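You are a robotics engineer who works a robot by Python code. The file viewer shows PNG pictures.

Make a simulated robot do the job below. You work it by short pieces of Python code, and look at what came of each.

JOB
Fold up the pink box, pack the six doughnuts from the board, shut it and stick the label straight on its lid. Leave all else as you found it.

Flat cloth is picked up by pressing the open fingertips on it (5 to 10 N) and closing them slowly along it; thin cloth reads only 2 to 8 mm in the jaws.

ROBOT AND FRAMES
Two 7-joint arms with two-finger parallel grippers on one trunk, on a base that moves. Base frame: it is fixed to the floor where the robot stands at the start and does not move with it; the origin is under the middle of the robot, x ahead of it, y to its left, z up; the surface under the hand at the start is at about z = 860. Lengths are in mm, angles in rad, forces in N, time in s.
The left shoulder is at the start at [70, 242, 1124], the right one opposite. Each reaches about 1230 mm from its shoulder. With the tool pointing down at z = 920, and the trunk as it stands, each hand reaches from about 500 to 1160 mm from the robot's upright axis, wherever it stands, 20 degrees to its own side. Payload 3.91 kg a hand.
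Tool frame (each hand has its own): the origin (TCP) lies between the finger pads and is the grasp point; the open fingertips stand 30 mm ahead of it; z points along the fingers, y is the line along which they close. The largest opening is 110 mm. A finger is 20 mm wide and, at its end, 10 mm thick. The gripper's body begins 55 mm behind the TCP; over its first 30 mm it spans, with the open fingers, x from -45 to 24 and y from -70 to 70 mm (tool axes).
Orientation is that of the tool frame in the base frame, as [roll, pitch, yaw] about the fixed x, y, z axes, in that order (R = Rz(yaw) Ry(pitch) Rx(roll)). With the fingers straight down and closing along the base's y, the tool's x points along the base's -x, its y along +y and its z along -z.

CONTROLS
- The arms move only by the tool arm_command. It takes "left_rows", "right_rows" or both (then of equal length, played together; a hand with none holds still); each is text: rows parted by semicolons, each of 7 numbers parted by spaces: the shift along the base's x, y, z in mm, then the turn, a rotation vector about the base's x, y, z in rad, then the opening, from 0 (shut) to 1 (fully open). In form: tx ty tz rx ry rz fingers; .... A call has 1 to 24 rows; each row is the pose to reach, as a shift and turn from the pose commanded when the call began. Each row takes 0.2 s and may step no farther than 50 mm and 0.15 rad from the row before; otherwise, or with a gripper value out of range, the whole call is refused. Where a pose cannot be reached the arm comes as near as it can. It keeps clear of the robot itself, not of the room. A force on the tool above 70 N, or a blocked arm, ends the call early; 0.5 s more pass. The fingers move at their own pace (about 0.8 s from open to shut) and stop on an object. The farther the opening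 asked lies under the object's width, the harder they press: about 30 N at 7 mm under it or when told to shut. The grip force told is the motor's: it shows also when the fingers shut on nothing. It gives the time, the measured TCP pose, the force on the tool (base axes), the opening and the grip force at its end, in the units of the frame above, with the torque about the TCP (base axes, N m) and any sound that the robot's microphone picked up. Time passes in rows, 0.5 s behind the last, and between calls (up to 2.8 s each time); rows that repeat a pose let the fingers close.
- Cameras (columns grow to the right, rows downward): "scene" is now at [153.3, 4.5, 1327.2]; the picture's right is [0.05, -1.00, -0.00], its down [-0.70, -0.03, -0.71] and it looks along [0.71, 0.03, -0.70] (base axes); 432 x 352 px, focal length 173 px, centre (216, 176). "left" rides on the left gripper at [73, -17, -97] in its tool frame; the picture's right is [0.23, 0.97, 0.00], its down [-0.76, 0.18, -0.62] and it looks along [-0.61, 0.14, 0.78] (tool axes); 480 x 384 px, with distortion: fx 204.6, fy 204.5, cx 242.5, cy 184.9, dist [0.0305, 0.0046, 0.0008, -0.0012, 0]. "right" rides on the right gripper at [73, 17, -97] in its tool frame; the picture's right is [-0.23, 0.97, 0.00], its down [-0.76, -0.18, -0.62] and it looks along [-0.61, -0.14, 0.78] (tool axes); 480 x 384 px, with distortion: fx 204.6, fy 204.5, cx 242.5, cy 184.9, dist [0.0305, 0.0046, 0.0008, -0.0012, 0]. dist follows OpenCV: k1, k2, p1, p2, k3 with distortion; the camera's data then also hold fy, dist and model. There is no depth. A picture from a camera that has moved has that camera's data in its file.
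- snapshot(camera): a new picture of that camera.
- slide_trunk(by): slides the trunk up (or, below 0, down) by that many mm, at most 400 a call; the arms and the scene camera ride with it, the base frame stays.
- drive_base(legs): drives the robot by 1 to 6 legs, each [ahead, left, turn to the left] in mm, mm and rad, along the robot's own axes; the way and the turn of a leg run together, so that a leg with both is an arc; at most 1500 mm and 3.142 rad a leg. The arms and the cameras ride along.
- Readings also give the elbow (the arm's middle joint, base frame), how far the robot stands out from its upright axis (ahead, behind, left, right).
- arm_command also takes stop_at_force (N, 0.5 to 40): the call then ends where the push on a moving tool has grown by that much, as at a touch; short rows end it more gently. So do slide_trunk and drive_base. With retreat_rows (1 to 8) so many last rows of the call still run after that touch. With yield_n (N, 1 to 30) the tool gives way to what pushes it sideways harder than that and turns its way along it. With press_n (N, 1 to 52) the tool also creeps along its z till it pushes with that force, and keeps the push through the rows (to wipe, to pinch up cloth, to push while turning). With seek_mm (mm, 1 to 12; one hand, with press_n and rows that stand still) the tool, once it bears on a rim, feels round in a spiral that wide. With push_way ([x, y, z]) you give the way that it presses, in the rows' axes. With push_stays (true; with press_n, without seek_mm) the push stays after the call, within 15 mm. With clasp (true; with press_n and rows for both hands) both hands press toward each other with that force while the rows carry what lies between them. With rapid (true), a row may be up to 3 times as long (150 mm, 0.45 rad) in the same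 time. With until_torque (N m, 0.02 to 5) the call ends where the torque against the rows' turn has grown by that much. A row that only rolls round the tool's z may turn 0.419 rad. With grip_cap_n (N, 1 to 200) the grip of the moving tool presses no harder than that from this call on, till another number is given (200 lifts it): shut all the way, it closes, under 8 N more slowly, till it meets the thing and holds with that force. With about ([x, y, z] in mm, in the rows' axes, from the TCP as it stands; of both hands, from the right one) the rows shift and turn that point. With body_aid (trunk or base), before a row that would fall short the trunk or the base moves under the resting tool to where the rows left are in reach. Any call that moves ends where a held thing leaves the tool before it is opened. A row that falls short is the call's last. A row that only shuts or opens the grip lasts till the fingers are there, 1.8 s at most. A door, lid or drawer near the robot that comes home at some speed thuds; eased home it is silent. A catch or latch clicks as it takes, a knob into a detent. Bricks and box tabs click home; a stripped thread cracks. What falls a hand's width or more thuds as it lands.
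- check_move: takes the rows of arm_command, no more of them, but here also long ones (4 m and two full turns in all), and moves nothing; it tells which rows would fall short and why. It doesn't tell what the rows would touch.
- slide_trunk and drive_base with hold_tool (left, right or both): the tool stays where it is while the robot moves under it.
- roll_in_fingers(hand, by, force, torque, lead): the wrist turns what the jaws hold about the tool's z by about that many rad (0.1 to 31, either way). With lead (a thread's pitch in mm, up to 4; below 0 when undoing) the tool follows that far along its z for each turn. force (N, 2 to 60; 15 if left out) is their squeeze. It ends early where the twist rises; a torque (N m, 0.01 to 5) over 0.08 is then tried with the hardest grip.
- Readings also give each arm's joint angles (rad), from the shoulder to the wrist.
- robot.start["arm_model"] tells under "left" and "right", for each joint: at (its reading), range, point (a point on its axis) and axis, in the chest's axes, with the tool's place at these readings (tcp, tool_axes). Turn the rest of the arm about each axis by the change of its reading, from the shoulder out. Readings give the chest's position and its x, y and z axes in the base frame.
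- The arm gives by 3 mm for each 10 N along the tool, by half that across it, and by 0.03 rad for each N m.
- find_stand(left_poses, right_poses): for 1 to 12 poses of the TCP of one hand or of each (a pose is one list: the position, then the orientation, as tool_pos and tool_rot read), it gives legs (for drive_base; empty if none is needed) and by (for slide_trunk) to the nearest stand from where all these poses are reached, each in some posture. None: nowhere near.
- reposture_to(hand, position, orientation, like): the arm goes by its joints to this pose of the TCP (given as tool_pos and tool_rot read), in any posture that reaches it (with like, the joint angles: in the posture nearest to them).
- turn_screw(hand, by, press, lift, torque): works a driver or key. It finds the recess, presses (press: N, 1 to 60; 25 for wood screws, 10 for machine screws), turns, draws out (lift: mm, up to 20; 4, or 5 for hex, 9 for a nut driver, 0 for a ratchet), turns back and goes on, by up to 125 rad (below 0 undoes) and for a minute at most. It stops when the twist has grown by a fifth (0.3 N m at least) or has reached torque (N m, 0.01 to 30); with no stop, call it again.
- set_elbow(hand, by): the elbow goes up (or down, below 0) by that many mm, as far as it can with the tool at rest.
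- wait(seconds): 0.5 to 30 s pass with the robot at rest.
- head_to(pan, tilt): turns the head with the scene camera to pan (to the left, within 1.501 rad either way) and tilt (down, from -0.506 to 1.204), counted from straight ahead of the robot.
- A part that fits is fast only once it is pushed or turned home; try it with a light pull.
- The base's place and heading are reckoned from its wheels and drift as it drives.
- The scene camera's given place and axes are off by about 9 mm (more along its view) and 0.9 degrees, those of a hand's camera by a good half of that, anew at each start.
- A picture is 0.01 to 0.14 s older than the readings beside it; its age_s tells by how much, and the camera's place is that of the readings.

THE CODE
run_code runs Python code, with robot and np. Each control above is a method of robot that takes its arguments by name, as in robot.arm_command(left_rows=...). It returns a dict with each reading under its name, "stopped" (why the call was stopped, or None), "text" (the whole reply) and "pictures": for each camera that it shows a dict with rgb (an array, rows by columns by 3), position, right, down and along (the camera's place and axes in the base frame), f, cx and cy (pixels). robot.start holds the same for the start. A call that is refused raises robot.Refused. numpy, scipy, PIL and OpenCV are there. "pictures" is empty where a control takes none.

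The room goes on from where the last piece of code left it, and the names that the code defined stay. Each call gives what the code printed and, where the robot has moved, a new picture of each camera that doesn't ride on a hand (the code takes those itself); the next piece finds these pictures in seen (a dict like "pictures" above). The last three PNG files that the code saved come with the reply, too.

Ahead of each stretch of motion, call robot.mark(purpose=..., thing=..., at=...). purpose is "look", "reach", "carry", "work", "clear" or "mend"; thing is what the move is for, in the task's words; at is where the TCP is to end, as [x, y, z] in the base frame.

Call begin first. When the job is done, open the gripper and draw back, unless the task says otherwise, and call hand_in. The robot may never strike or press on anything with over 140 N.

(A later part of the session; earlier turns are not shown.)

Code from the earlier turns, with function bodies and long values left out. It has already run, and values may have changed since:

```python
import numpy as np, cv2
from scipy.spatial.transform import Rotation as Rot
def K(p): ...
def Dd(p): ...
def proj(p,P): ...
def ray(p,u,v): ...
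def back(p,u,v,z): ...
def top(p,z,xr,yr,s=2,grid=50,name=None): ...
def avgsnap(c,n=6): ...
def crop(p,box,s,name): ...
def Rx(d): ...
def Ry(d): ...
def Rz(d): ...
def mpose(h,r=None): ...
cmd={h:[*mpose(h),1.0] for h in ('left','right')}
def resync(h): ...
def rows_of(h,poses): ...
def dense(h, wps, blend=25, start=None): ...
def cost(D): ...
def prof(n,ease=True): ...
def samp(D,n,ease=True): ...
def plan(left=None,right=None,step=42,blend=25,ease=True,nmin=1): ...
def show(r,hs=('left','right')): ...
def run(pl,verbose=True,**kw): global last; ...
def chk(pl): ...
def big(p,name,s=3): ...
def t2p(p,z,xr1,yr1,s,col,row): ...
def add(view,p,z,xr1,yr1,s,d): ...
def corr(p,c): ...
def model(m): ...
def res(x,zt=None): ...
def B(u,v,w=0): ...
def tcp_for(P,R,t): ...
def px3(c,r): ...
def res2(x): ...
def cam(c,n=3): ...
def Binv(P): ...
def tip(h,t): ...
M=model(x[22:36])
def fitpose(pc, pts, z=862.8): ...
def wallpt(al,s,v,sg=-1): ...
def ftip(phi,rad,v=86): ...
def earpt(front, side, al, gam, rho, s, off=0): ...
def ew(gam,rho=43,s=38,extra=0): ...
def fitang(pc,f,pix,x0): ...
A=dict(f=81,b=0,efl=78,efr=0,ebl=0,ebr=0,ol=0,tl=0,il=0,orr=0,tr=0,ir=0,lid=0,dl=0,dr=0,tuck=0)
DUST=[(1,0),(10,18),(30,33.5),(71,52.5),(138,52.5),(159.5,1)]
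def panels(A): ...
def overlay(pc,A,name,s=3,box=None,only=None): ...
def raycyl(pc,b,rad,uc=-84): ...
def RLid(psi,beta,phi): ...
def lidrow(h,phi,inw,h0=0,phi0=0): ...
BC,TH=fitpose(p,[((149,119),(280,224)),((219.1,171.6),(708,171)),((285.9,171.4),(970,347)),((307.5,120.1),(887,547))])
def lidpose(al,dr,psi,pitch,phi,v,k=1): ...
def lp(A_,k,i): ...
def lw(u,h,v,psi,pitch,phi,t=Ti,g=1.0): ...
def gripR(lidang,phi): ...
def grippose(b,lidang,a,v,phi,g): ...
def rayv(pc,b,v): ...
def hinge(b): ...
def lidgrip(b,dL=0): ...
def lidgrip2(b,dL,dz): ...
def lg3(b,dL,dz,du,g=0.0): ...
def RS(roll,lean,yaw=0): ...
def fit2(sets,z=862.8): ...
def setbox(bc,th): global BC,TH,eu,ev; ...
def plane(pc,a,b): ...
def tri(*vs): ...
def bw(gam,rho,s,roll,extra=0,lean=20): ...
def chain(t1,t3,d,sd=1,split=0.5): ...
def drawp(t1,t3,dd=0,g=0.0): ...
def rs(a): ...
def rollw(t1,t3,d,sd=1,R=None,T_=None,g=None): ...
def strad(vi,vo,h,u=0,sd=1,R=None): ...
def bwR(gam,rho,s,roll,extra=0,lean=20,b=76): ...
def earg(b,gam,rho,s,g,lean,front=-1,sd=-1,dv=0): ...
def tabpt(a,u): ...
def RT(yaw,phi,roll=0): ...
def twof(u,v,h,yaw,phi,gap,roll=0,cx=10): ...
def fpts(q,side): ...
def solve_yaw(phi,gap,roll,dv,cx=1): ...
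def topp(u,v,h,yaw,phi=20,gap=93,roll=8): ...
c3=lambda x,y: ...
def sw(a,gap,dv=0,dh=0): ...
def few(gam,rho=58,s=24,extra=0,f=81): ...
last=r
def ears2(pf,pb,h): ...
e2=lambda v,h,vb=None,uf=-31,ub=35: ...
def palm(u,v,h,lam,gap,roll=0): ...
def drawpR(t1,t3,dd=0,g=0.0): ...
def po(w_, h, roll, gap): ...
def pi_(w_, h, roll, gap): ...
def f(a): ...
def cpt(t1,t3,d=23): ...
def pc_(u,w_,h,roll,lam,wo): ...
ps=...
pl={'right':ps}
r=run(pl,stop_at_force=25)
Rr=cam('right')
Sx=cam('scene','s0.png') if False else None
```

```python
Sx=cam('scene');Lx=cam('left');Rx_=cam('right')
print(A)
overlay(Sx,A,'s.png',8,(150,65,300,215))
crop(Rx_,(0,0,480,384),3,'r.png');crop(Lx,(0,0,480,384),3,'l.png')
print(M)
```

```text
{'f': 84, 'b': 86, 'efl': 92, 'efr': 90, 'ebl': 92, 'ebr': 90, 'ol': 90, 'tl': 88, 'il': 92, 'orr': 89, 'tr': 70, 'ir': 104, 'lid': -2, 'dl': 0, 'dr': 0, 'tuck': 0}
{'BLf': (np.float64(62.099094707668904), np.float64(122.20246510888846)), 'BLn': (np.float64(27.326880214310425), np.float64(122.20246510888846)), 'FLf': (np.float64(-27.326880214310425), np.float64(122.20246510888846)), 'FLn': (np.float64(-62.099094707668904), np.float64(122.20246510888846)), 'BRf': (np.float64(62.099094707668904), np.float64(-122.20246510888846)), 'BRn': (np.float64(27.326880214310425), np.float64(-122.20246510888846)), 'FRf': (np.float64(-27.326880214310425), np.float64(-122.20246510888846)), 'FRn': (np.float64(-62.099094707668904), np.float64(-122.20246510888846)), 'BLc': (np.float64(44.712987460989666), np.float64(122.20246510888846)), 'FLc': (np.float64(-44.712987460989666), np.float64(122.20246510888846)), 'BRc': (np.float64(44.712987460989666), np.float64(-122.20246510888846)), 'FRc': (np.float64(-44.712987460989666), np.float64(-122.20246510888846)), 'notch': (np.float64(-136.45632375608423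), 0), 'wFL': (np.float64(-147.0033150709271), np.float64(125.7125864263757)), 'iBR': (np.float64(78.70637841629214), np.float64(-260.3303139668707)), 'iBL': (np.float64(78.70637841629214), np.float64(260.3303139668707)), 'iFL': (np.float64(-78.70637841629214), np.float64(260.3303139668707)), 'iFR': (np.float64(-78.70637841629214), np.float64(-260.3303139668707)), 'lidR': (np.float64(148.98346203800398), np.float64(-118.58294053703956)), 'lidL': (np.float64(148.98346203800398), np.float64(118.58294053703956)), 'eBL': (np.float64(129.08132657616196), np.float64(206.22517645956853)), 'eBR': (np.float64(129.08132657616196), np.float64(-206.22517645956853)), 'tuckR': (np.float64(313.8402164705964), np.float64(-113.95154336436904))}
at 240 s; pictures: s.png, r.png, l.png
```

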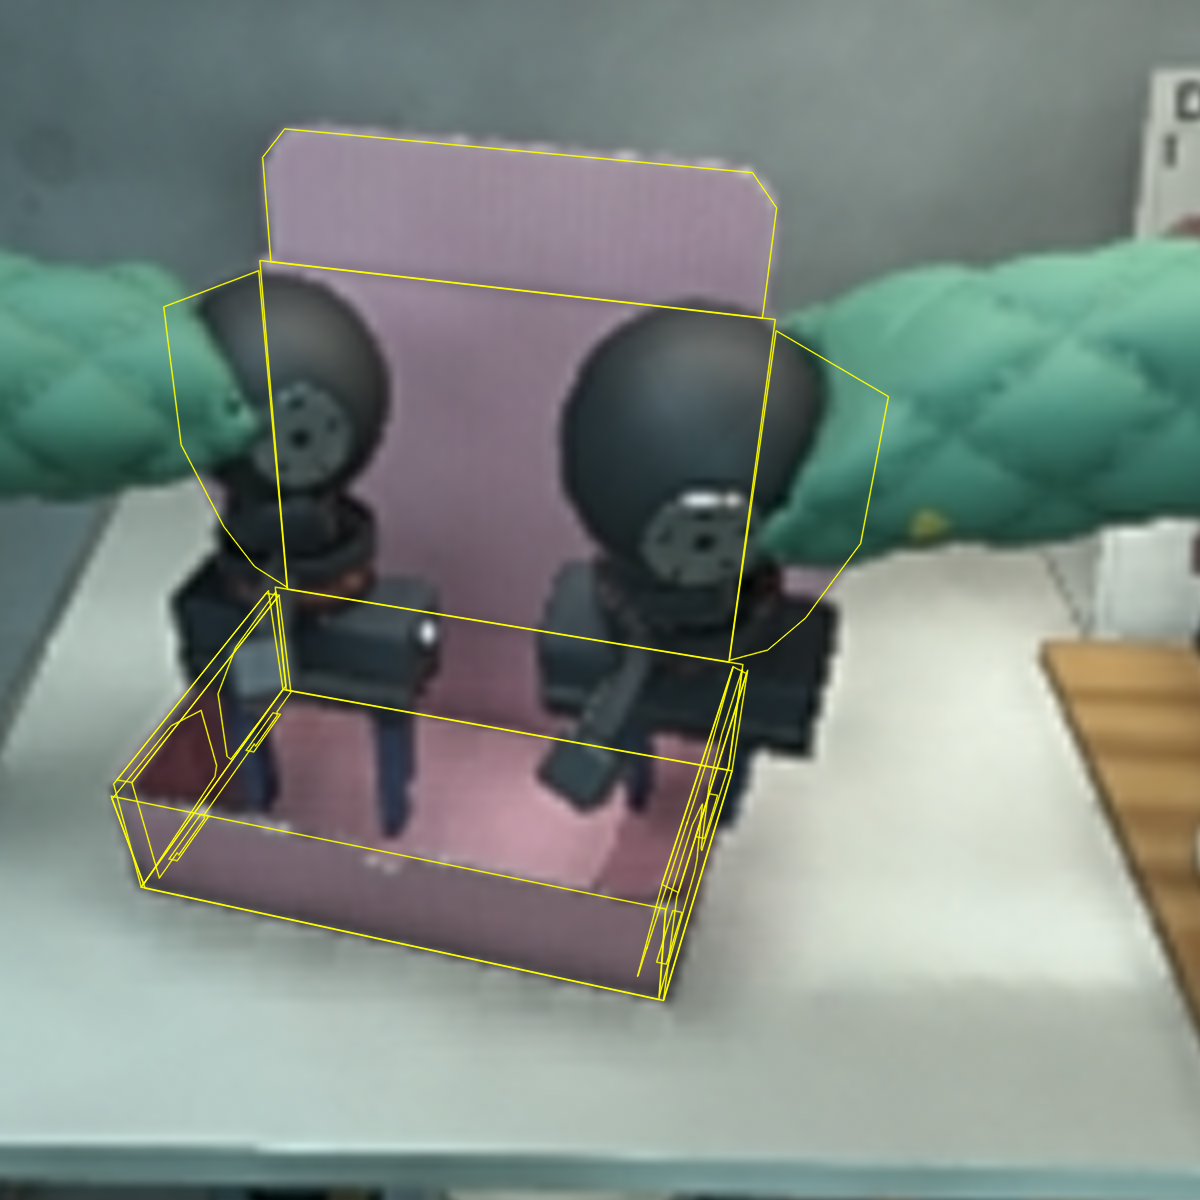

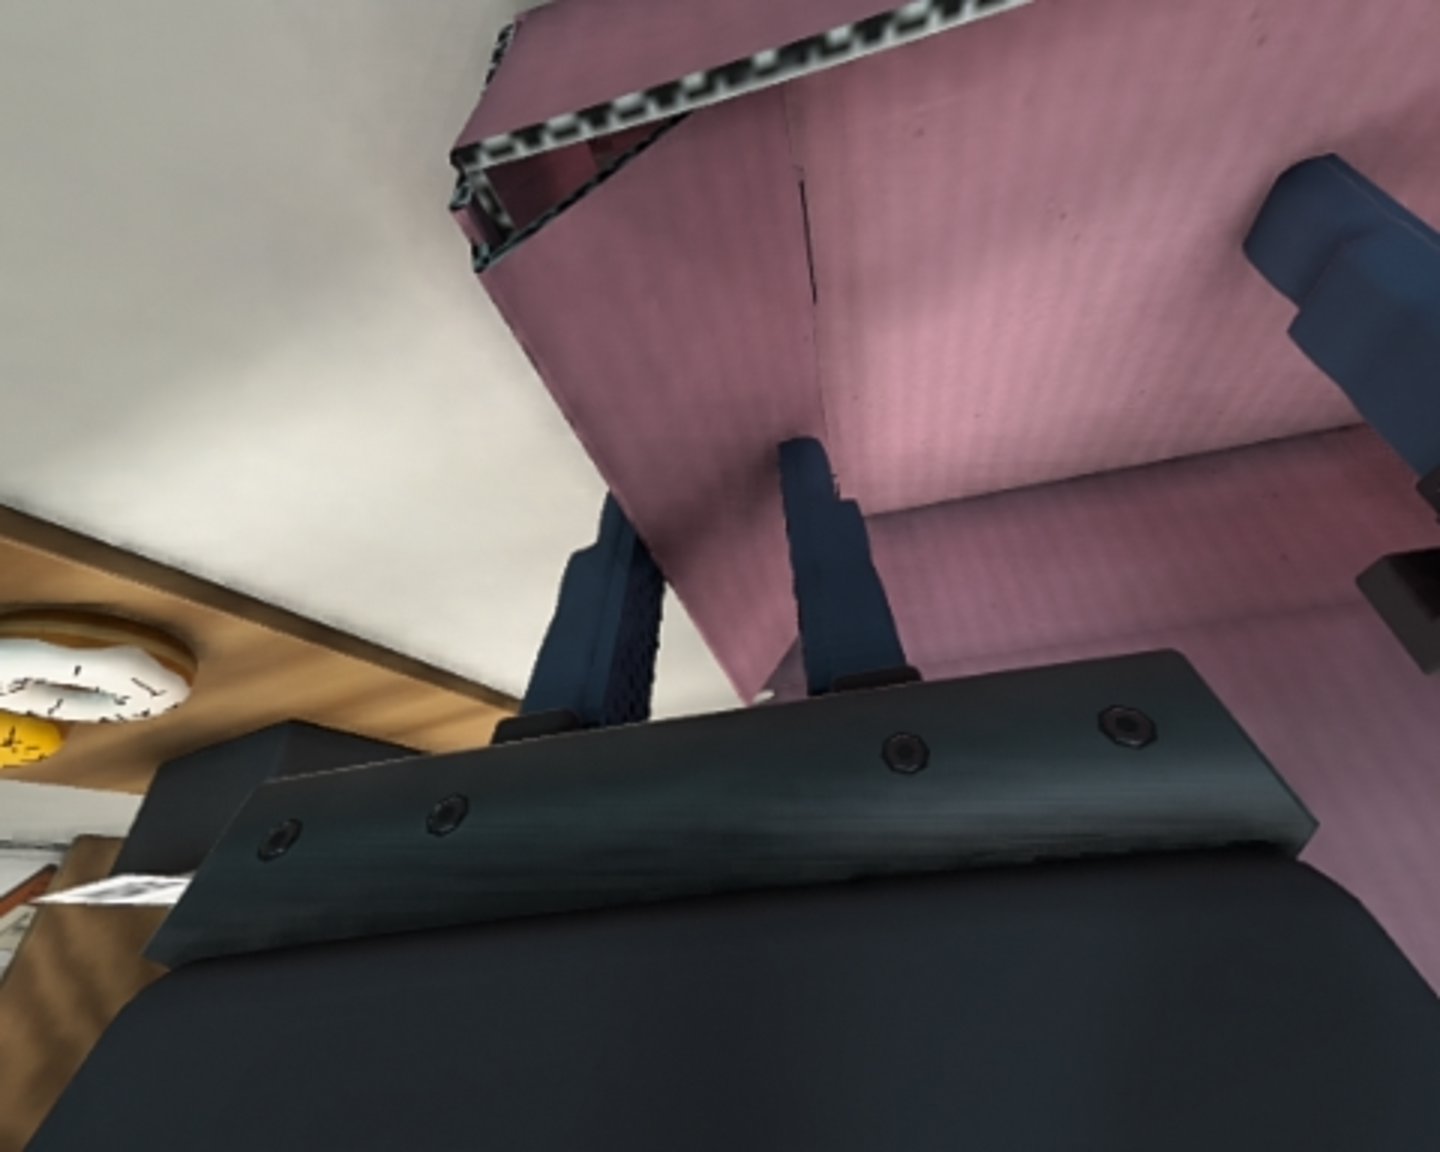

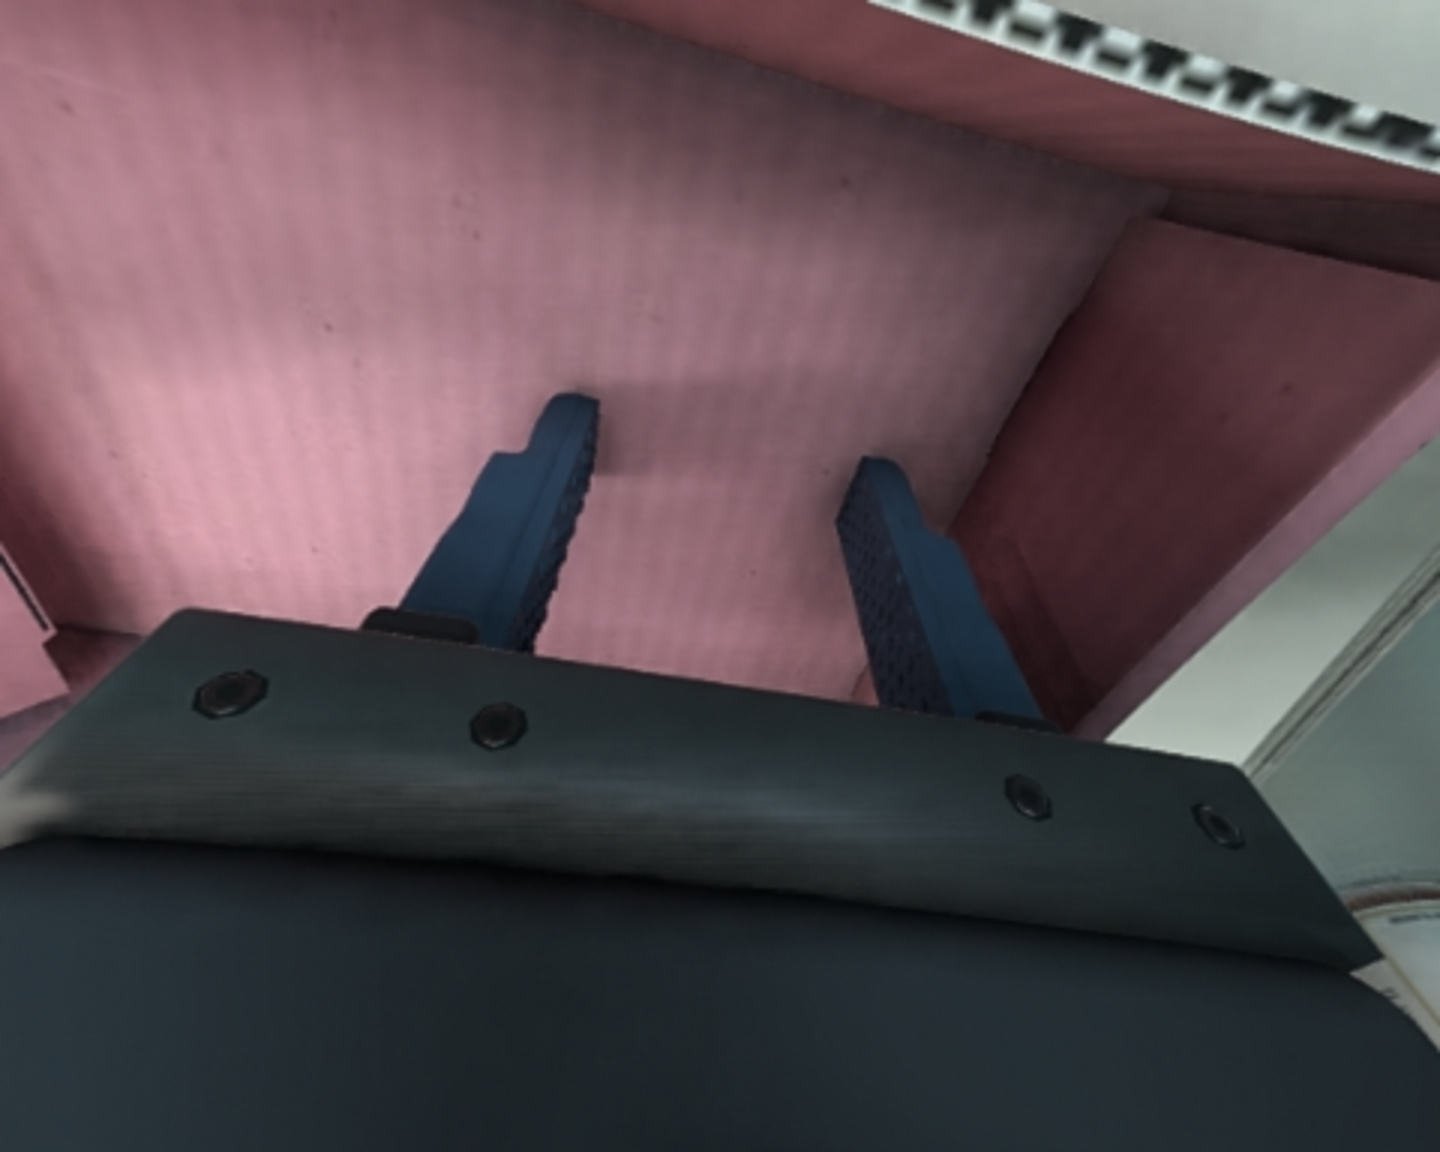

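```python
resync('right'); cmd['right'][2]=30/110
print(Binv(tip('right',(10,15,30))),Binv(tip('right',(10,-15,30))))
rows=[pc_(-7,102.5,35,0,22,130.5),pc_(-5,106,30,0,28,130.5),pc_(-1,110.5,25.5,0,34,130),pc_(2.3,115,22,0,40,129.5)]
for p,R,g in rows: print(Binv(p+R@np.array([0,0,30.])).round(1),round(g*110,1))
robot.mark(purpose='work',thing='right inner wall of the pink box',at=[float(x) for x in rows[-1][0]])
r=run({'right':rows},stop_at_force=30)
print(Binv(tip('right',(0,0,30))))
Rx_=cam('right');crop(Rx_,(0,0,480,384),3,'r.png')
Lx=cam('left');crop(Lx,(0,0,480,384),3,'l.png')
```

```text
[ -8.35 -99.86  38.05] [  -8.37 -129.86   38.1 ]
[   2.3 -116.5   38.7] 28.0
[   3.8 -118.2   34.7] 24.5
[   7.3 -120.2   31.1] 19.5
[  10.  -122.2   28.4] 14.5
right pos [624.0, -37.9, 920.4] rot [3.138, 0.699, 2.771] F [-9.2, -7.6, 13.7] T [-0.06, 0.1, 0.02] gap 16.8 gf 10.3 q [1.765, 0.714, -1.881, 2.365, -2.232, 1.658, -1.087]
t 241.7 stopped: None | right joints allow a turn about the tool's z of: [4.363, -2.269] / stops so far: 2, the hardest at 119 N
[   5.83 -122.11   34.64]
at 242 s; pictures: scene, r.png, l.png
```

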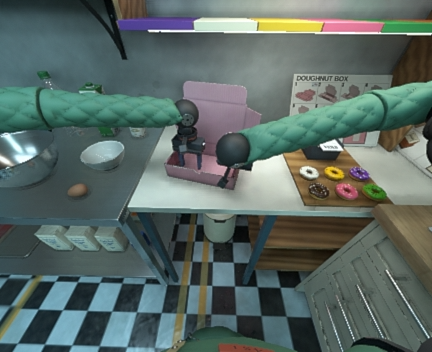

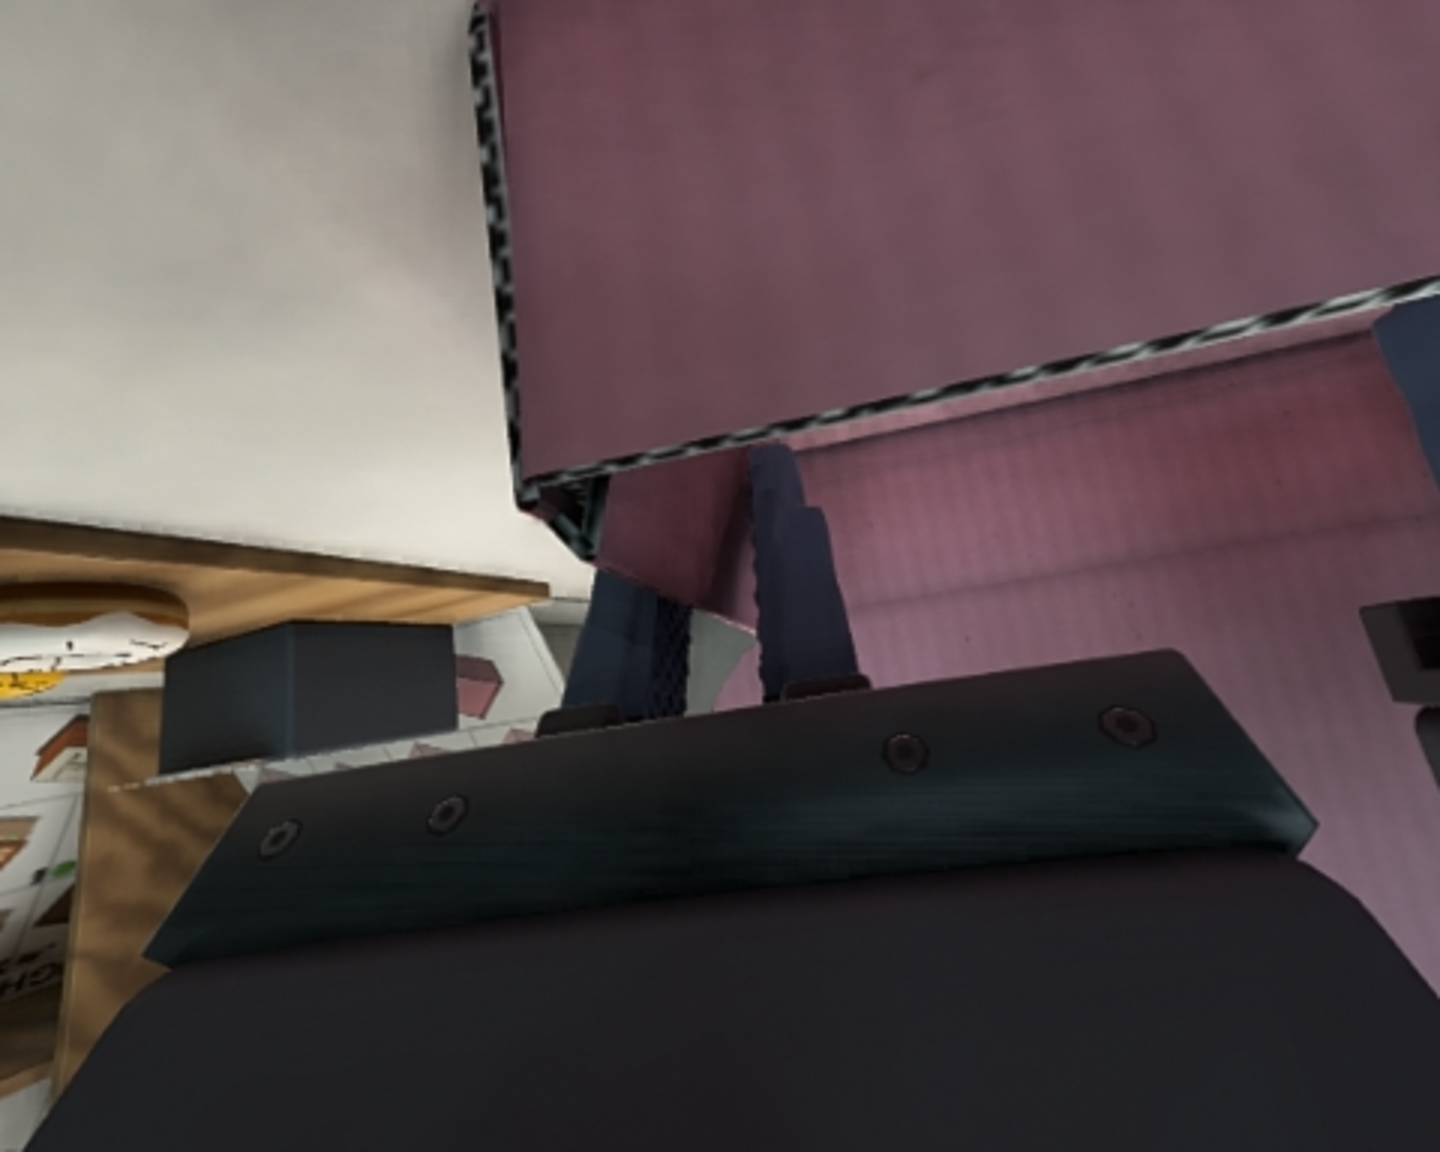

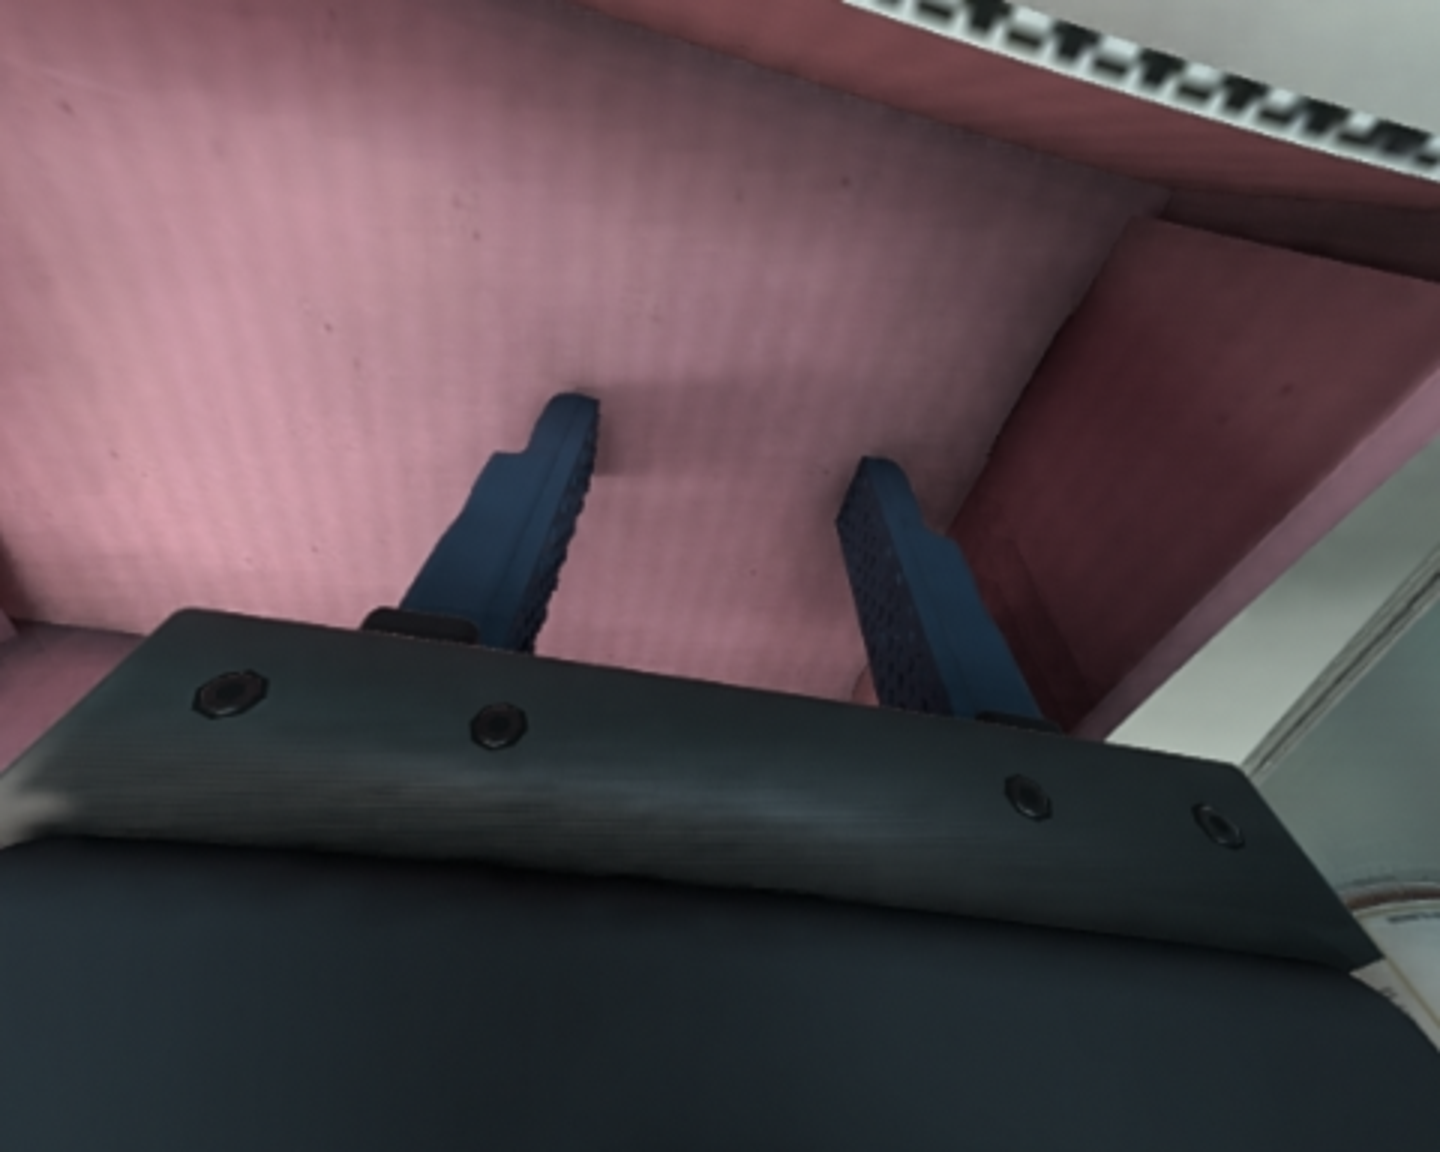

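```python
rows=[palm(10,-123,28,40,10.5),palm(10,-124,27,40,6.3),palm(10,-124,26,40,6.3)]
robot.mark(purpose='work',thing='right side wall of the pink box',at=[float(x) for x in palm(10,-124,5,40,6.3)[0]])
r=run({'right':rows},stop_at_force=30)
print(Binv(tip('right',(0,0,30))))
if not r['stopped'] and r['right_finger_gap']<13:
    rows=[palm(10,-124,h,40,6.3) for h in (21,16,12,8,5)]
    r=run({'right':rows},stop_at_force=35)
    print(Binv(tip('right',(0,0,30))))
Rx_=cam('right');crop(Rx_,(0,0,480,384),3,'r.png')
Sx=cam('scene');overlay(Sx,A,'s.png',8,(150,65,300,215))
```

```text
right pos [624.1, -40.2, 918.9] rot [3.131, 0.698, 2.77] F [-9.2, -5.6, 13.4] T [0.04, 0.05, 0.09] gap 12.5 gf 22.4 q [1.761, 0.719, -1.885, 2.368, -2.239, 1.653, -1.087]
t 242.9 stopped: None | right joints allow a turn about the tool's z of: [4.363, -2.269] / stops so far: 2, the hardest at 119 N
[   6.74 -124.02   33.12]
right pos [624.3, -40.8, 900.4] rot [3.141, 0.7, 2.77] F [-5.1, -12.6, 25.3] T [-0.02, 0.28, -0.04] gap 9.7 gf 14.7 q [1.744, 0.714, -1.913, 2.36, -2.272, 1.644, -1.075]
t 244.7 stopped: None | right joints allow a turn about the tool's z of: [4.538, -2.269] / stops so far: 2, the hardest at 119 N
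[   7.19 -124.8    14.65]
at 245 s; pictures: scene, r.png, s.png
```

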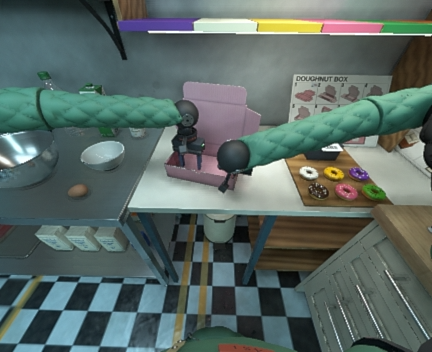

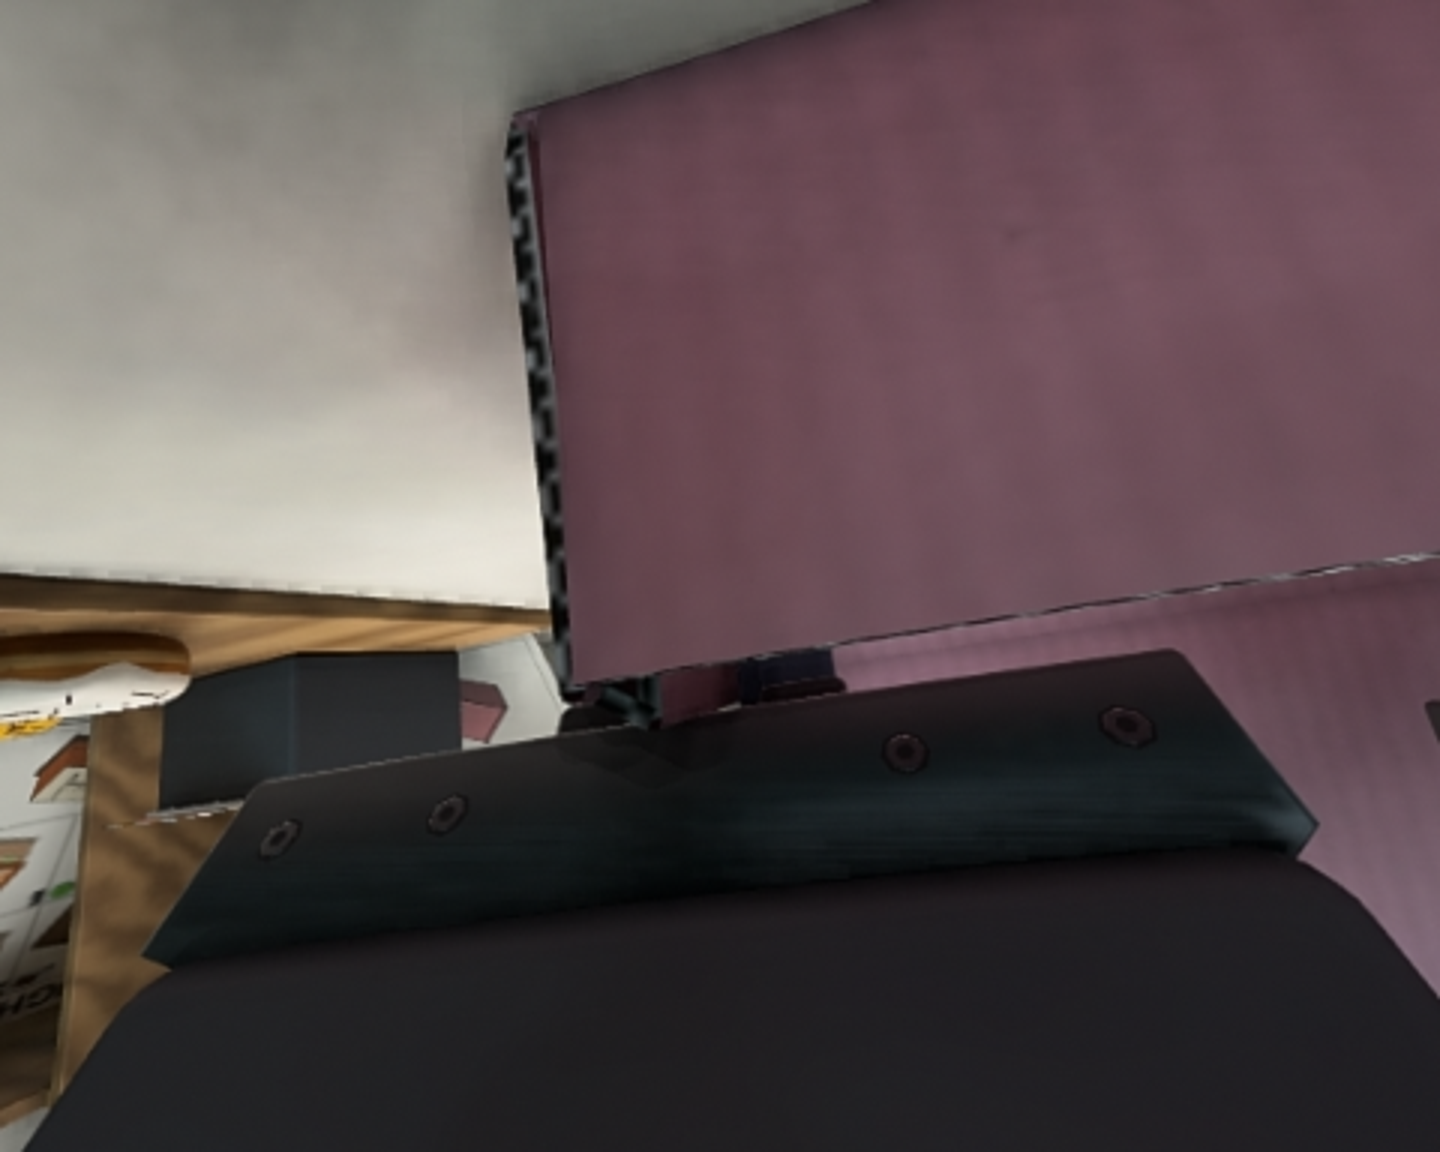

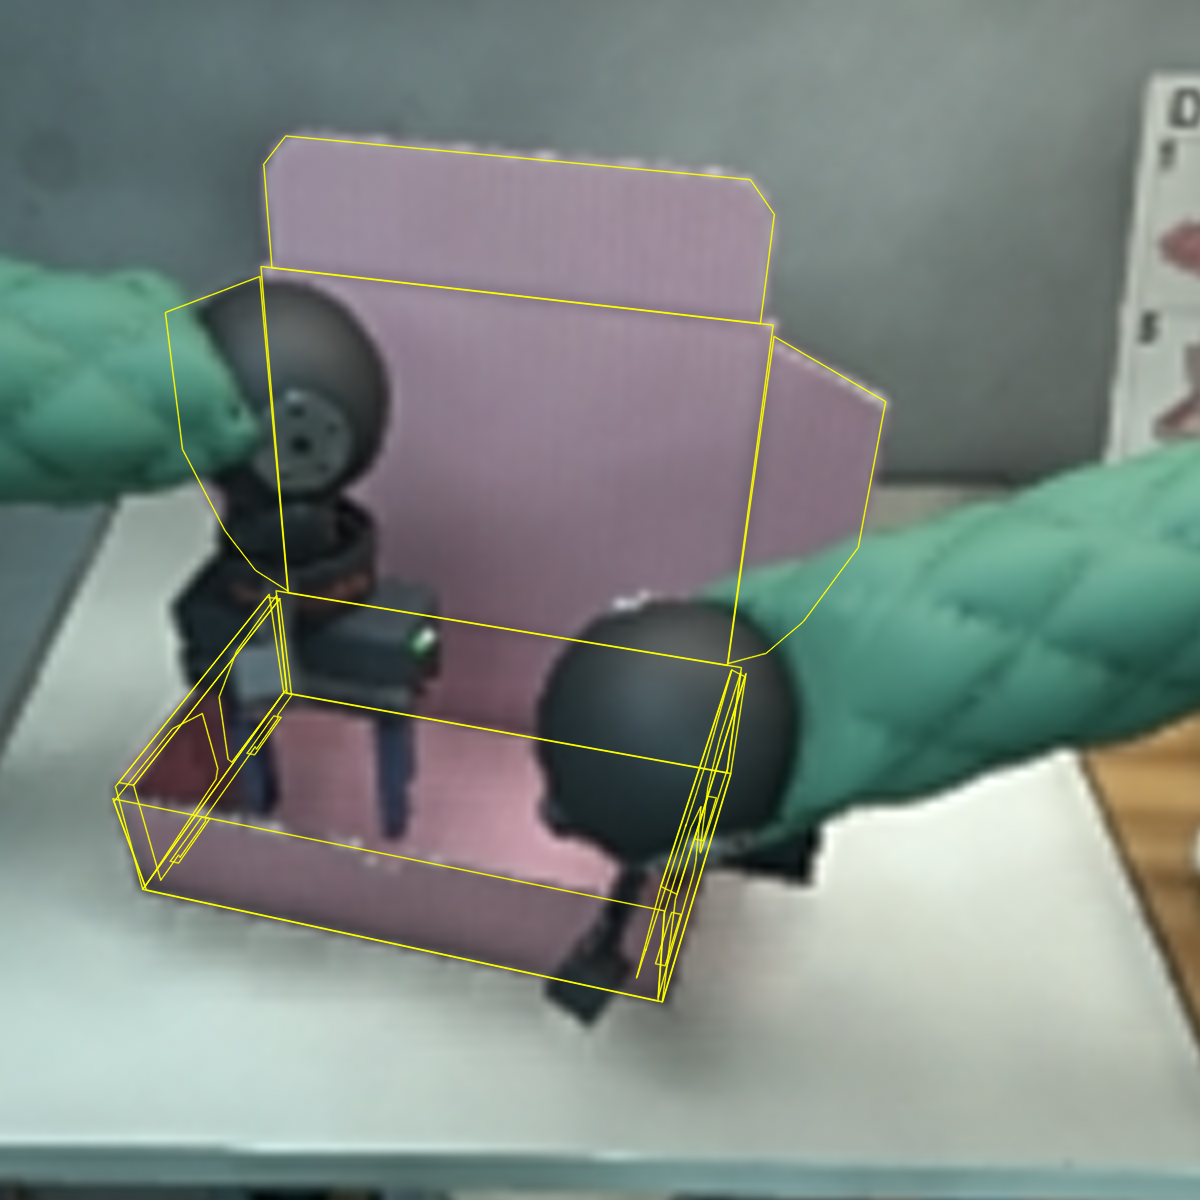

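```python
rows=[palm(10,v,h,40,6.3) for v,h in ((-124.4,3),(-124.8,1),(-125,-1),(-125,-3),(-125,-5))]
r=run({'right':rows},stop_at_force=28)
print(Binv(tip('right',(0,0,30))));print(r['left_force'])
Rx_=cam('right');crop(Rx_,(0,0,480,384),3,'r.png')
```

```text
right pos [623.4, -42.0, 895.2] rot [3.141, 0.663, 2.766] F [-4.5, -12.1, 40.7] T [0.34, 1.39, -0.1] gap 9.8 gf 14.1 q [1.733, 0.717, -1.906, 2.349, -2.244, 1.627, -1.084]
t 246.3 stopped: None | right joints allow a turn about the tool's z of: [4.538, -2.269] / heard: click, click / stops so far: 2, the hardest at 119 N
[   5.93 -126.33    8.76]
[2.8, 4.9, 29.4]
at 246 s; pictures: scene, r.png
```

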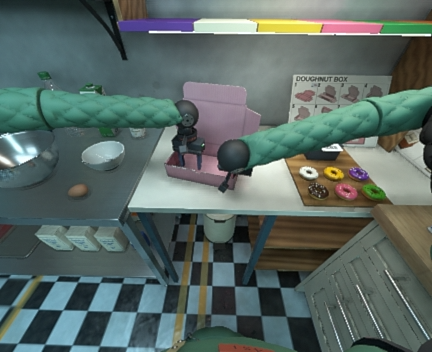

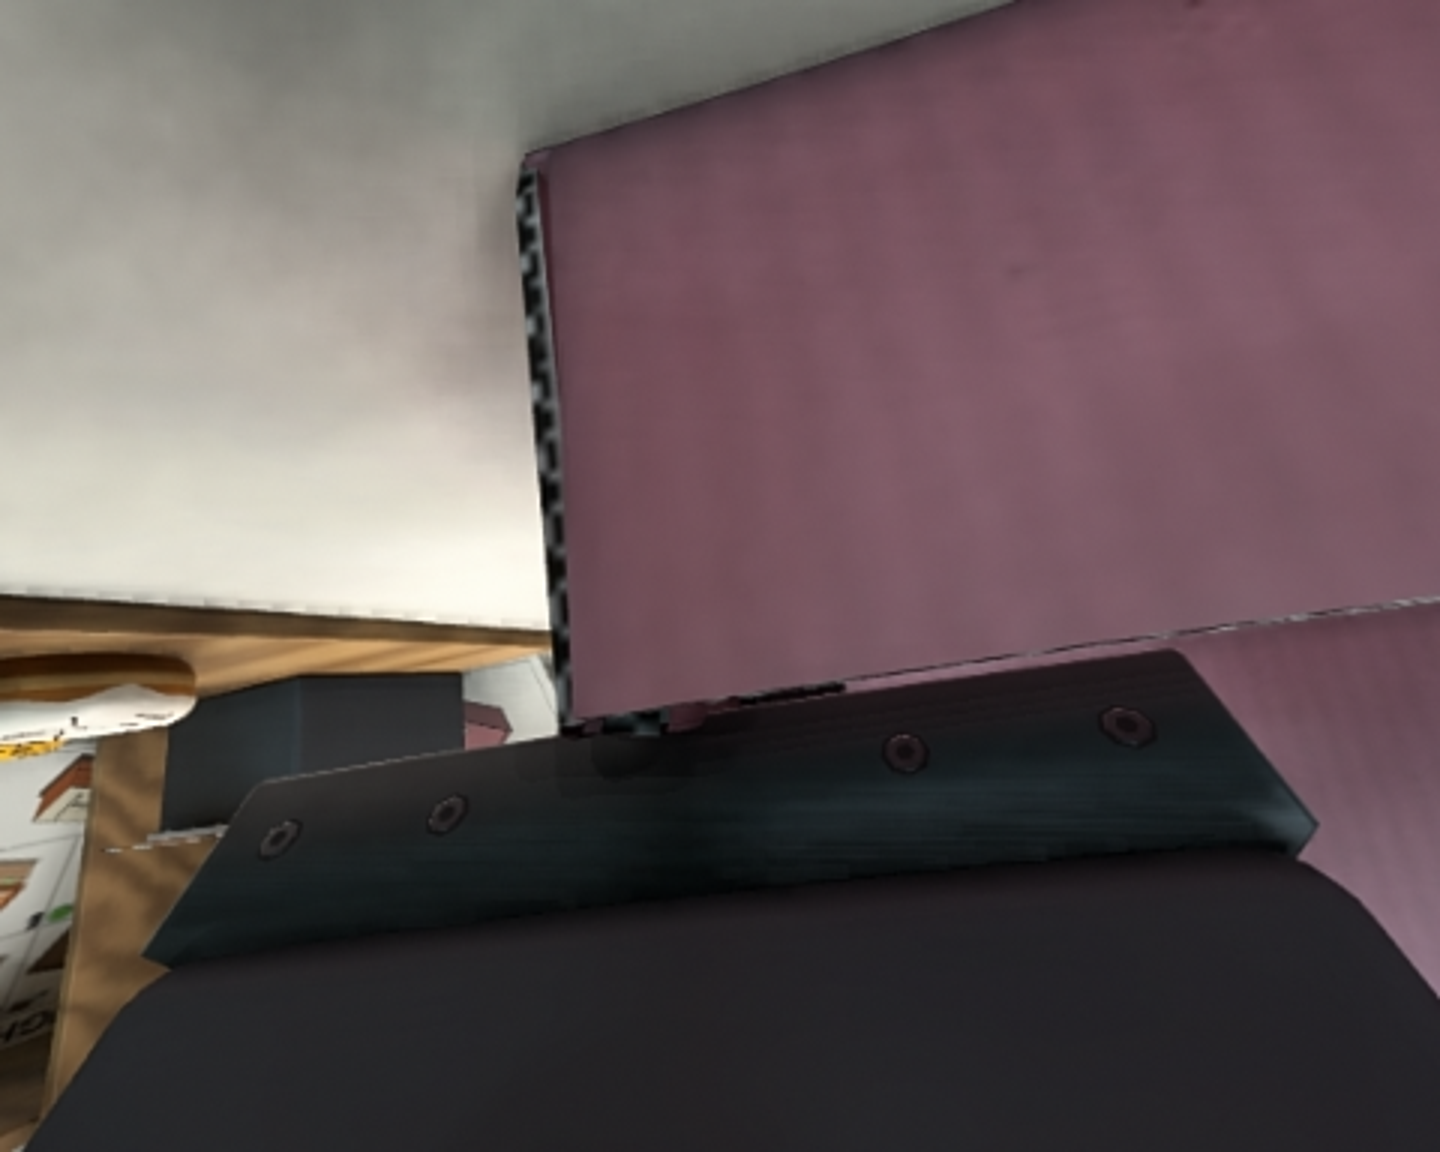

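```python
print(DUST)
Pl,Rl=mpose('left')
def tool_back(pc,h,b,x=10):
    P,R=mpose(h);d=R.T@ray(pc,*px3(*b));o=R.T@(pc['position']-P);return (o+d*(x-o[0])/d[0]).round(1)
for b in [(600,400),(575,394),(555,398),(530,430),(527,452),(492,455),(465,505),(402,607),(365,625),(475,630),(480,642)]: print(b,tool_back(Lx,'left',b))
for b in [(865,458),(895,462),(915,495),(925,527),(955,540),(985,610),(1035,715),(950,712)]: print(b,tool_back(Lx,'left',b))
am=robot.start['arm_model']['right']
print({k:(v if k!='joints' else None) for k,v in am.items()} if isinstance(am,dict) else am)
print(last['text'])
```

```text
[(1, 0), (10, 18), (30, 33.5), (71, 52.5), (138, 52.5), (159.5, 1)]
(600, 400) [ 10.  -29.6  29.2]
(575, 394) [ 10.  -35.   29.6]
(555, 398) [ 10.  -38.5  25.7]
(530, 430) [ 10.  -39.9  10.3]
(527, 452) [ 10.  -38.5   2.1]
(492, 455) [ 10.  -43.7  -1.1]
(465, 505) [ 10.  -43.3 -16.9]
(402, 607) [ 10.  -43.4 -40.4]
(365, 625) [ 10.  -46.1 -44.2]
(475, 630) [ 10.  -33.8 -42.4]
(480, 642) [ 10.  -32.6 -44.3]
(865, 458) [10.  32.  27.9]
(895, 462) [10.  39.7 29. ]
(915, 495) [10.  41.2 15.2]
(925, 527) [10.  40.2  2.9]
(955, 540) [10.  45.9  0.2]
(985, 610) [ 10.   45.1 -20.3]
(1035, 715) [ 10.   44.9 -42.4]
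(950, 712) [ 10.   31.1 -44.3]
{'at': [1.16745, 0.86551, -0.90199, 1.83033, -1.75214, 1.96629, -2.30261], 'range': [[-1.15192, 2.96706], [-0.40143, 2.56563], [-2.56563, 2.56563], [0.03491, 2.51327], [-2.86234, 2.86234], [-2.00713, 2.00713], [-3.00197, 3.00197]], 'point': [[59.6, -156.1, 1.3], [59.6, -242.7, 1.3], [156.7, -366.2, -39.2], [412.6, -635.6, -120.7], [539.0, -548.4, -63.1], [746.0, -315.2, 71.2], [746.9, -315.2, 16.2]], 'axis': [[0.0, -1.0, -0.0002], [-0.3839, 0.0002, -0.9234], [0.5985, -0.7614, -0.249], [-0.1348, -0.4021, 0.9056], [0.6096, 0.6869, 0.3957], [-0.744, 0.668, -0.0133], [0.0175, -0.0004, -0.9998]], 'slides': [False, False, False, False, False, False, False], 'tcp': [749.3, -315.3, -118.8], 'tool_axes': [[-0.9998, -0.0004, -0.0175], [-0.0004, 1.0, -0.0004], [0.0175, -0.0004, -0.9998]]}
clock: 246.3
left_tool_pos: [692.0, 131.2, 893.2]
left_tool_rot: [3.141, 0.003, 2.788]
left_force: [2.8, 4.9, 29.4]
left_still pressing with: 30
left_ft_torque: [0.04, 0.0, -0.01]
left_finger_gap: 59.4
left_gripper_force: 0.0
left_joint angles: [1.707, 0.586, -1.791, 1.943, 1.618, -1.393, 0.983]
left_elbow: [532.8, 600.3, 1169.0]
right_tool_pos: [623.4, -42.0, 895.2]
right_tool_rot: [3.141, 0.663, 2.766]
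right_force: [-4.5, -12.1, 40.7]
right_ft_torque: [0.34, 1.39, -0.1]
right_finger_gap: 9.8
right_gripper_force: 14.1
right_joint angles: [1.733, 0.717, -1.906, 2.349, -2.244, 1.627, -1.084]
right_elbow: [497.5, -484.9, 1171.8]
right joints allow a turn about the tool's z of: [4.538, -2.269]
trunk travel left (down, up): [-559.0, 381.0]
robot x, y, heading: [-0.6, 86.9, 0.002]
stands out: [745.0, 270.0, 595.0, 662.0]
chest position: [4.1, 86.8, 1114.9]
chest axes: [[1.0, 0.0025, -0.0044], [-0.0025, 1.0, 0.0009], [0.0044, -0.0008, 1.0]]
head pan, tilt: [-0.098, 0.77]
heard: click, click
stops so far: 2, the hardest at 119 N
at 246 s; pictures: none, as the robot has not moved
```

```python
def Rflap(sd,al,fold=0,theta=96):
    # hand pinching a dust flap; camera on the upper side. theta: lid angle above shut, fold: flap angle, al: lean of the hand from the crease
    t=np.radians(theta);d=np.array([-np.cos(t),0,np.sin(t)]);n=np.array([-np.sin(t),0,-np.cos(t)]);V=np.array([0,sd,0.])
    f=np.radians(fold);e=np.cos(f)*V+np.sin(f)*n;a=np.radians(al)
    z=-(np.cos(a)*d+np.sin(a)*e);x=np.sin(a)*d-np.cos(a)*e;y=np.cross(z,x)
    return Rz(TH)@np.column_stack([x,y,z])
oldBC,oldTH=BC.copy(),TH
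R_un=[palm(10,-125.5,h,39,6.3) for h in (0,5,9,10)]
p_up=tip('left',(0,0,0))+np.array([0,0,105.]);Rl0=cmd['left'][1]
newBC=np.array([683,75,862.8]);newTH=-6.0
R_turn=[]
for s in prof(7)[0]:
    setbox(oldBC+(newBC-oldBC)*s,oldTH+(newTH-oldTH)*s);R_turn.append(palm(10,-125.5,10,39,6.3))
R_out=[palm(10,-125,12,39,18),palm(8,-125,20,38,26),palm(0,-125,42,35,28),palm(-12,-125,72,30,34)]
RW=Rflap(1,40);PW=tcp_for(B(0,205,185),RW,(0,0,30))
plL=plan(left=[(p_up+np.array([-15,0,0]),Rl0,0.5),(PW,RW,0.3)],step=44,blend=30,nmin=15)['left']
rowsR=R_un+R_turn+R_out
print(len(plL),len(rowsR))
for (p,R,g),i in zip(plL,range(99)): print(i,Binv(p+R@np.array([0,0,30.])).round(0),end=' ')
pl={'left':plL,'right':rowsR+[rowsR[-1]]*(len(plL)-len(rowsR))}
chk(pl);print(BC,TH)
```

```text
19 15
0 [ 1. 55. 21.] 1 [-5. 55. 62.] 2 [-11.  58. 103.] 3 [-12.  68. 112.] 4 [-13.  78. 116.] 5 [-13.  88. 121.] 6 [-13.  98. 126.] 7 [-12. 107. 131.] 8 [-12. 117. 136.] 9 [-12. 126. 142.] 10 [-11. 136. 147.] 11 [-10. 145. 152.] 12 [ -9. 154. 157.] 13 [ -7. 164. 163.] 14 [ -6. 174. 168.] 15 [ -4. 183. 173.] 16 [ -2. 193. 179.] 17 [ -1. 201. 183.] 18 [ -0. 205. 185.] 19 rows: every row is in reach
[683.   75.  862.8] -6.0
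at 246 s; pictures: scene
```

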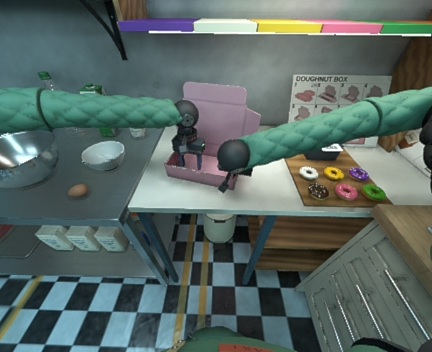

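```python
RG=RS(0,0,-45)
Ph=np.array([586,-298,985.])
D_=dense('right',[(R_out[-1][0]+np.array([-12,-25,35]),RS(0,24,-8),0.4),(Ph,RG,0.85)],25,start=R_out[-1])
n=9;s=np.cumsum([1]*7+[.8,.4]);s=s/s[-1]
def samp_s(D,s):
    P,Q,G=D;c=cost(D);out=[]
    for t in np.array(s)*c[-1]:
        q=np.array([np.interp(t,c,Q[:,k]) for k in range(4)])
        out.append((np.array([np.interp(t,c,P[:,k]) for k in range(3)]),Rot.from_quat(q).as_matrix(),float(np.interp(t,c,G))))
    return out
print(cost(D_)[-1]/8.2)
toD=samp_s(D_,s)
robot.mark(purpose='mend',thing='pink box (turn it square to the table again)',at=[float(x) for x in R_turn[-1][0]])
r=run({'left':plL[:11],'right':R_un+R_turn})
if not r['stopped']:
    robot.mark(purpose='reach',thing='white doughnut',at=[float(x) for x in Ph])
    rr=R_out+toD;ll=plan(left=[(PW,RW,0.3)],nmin=len(rr),blend=0)['left']
    r=run({'left':ll,'right':rr})
resync('left')
print(r['left_elbow'],r['right_elbow'])
Sx=cam('scene');Lx=cam('left');Rx_=cam('right')
A.update(orr=90,tr=88,ir=92)
overlay(Lx,A,'l.png',3);crop(Rx_,(0,0,480,384),3,'r.png');overlay(Sx,A,'s.png',8,(150,65,300,215))
```

```text
38.15321505340347
left pos [692.6, 221.5, 1023.4] rot [-3.018, -0.405, -2.554] F [1.0, 1.0, 0.2] T [-0.01, 0.01, 0.01] gap 42.7 gf 0.0 q [1.792, 0.817, -1.681, 1.894, 2.117, -1.412, 1.648]
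right pos [660.2, -46.7, 898.0] rot [3.138, 0.676, 3.033] F [1.6, 0.6, 3.1] T [0.1, 0.33, -0.04] gap 9.6 gf 13.0 q [1.77, 0.794, -1.937, 2.328, -2.32, 1.4, -1.365]
t 250.0 stopped: None | left joints allow a turn about the tool's z of: [4.712, -1.745] / right joints allow a turn about the tool's z of: [5.236, -1.92] / stops so far: 2, the hardest at 119 N
left pos [706.7, 299.7, 1058.2] rot [3.008, -0.694, -1.585] F [0.2, -0.1, 0.3] T [0.0, 0.02, 0.0] gap 33.3 gf 0.0 q [1.815, 1.025, -1.698, 1.895, 2.302, -1.199, 2.265]
right pos [585.7, -298.4, 986.8] rot [3.136, -0.003, 2.255] F [0.5, -0.1, -0.3] T [0.01, 0.02, 0.01] gap 93.2 gf 0.1 q [1.918, 1.309, -1.808, 2.22, -1.445, 1.587, -1.353]
t 253.6 stopped: None | left joints allow a turn about the tool's z of: [5.411, -1.222] / right joints allow a turn about the tool's z of: [4.363, -1.571] / stops so far: 2, the hardest at 119 N
[373.2, 776.3, 1184.9] [238.8, -666.2, 1164.3]
at 254 s; pictures: scene, l.png, r.png, s.png
```

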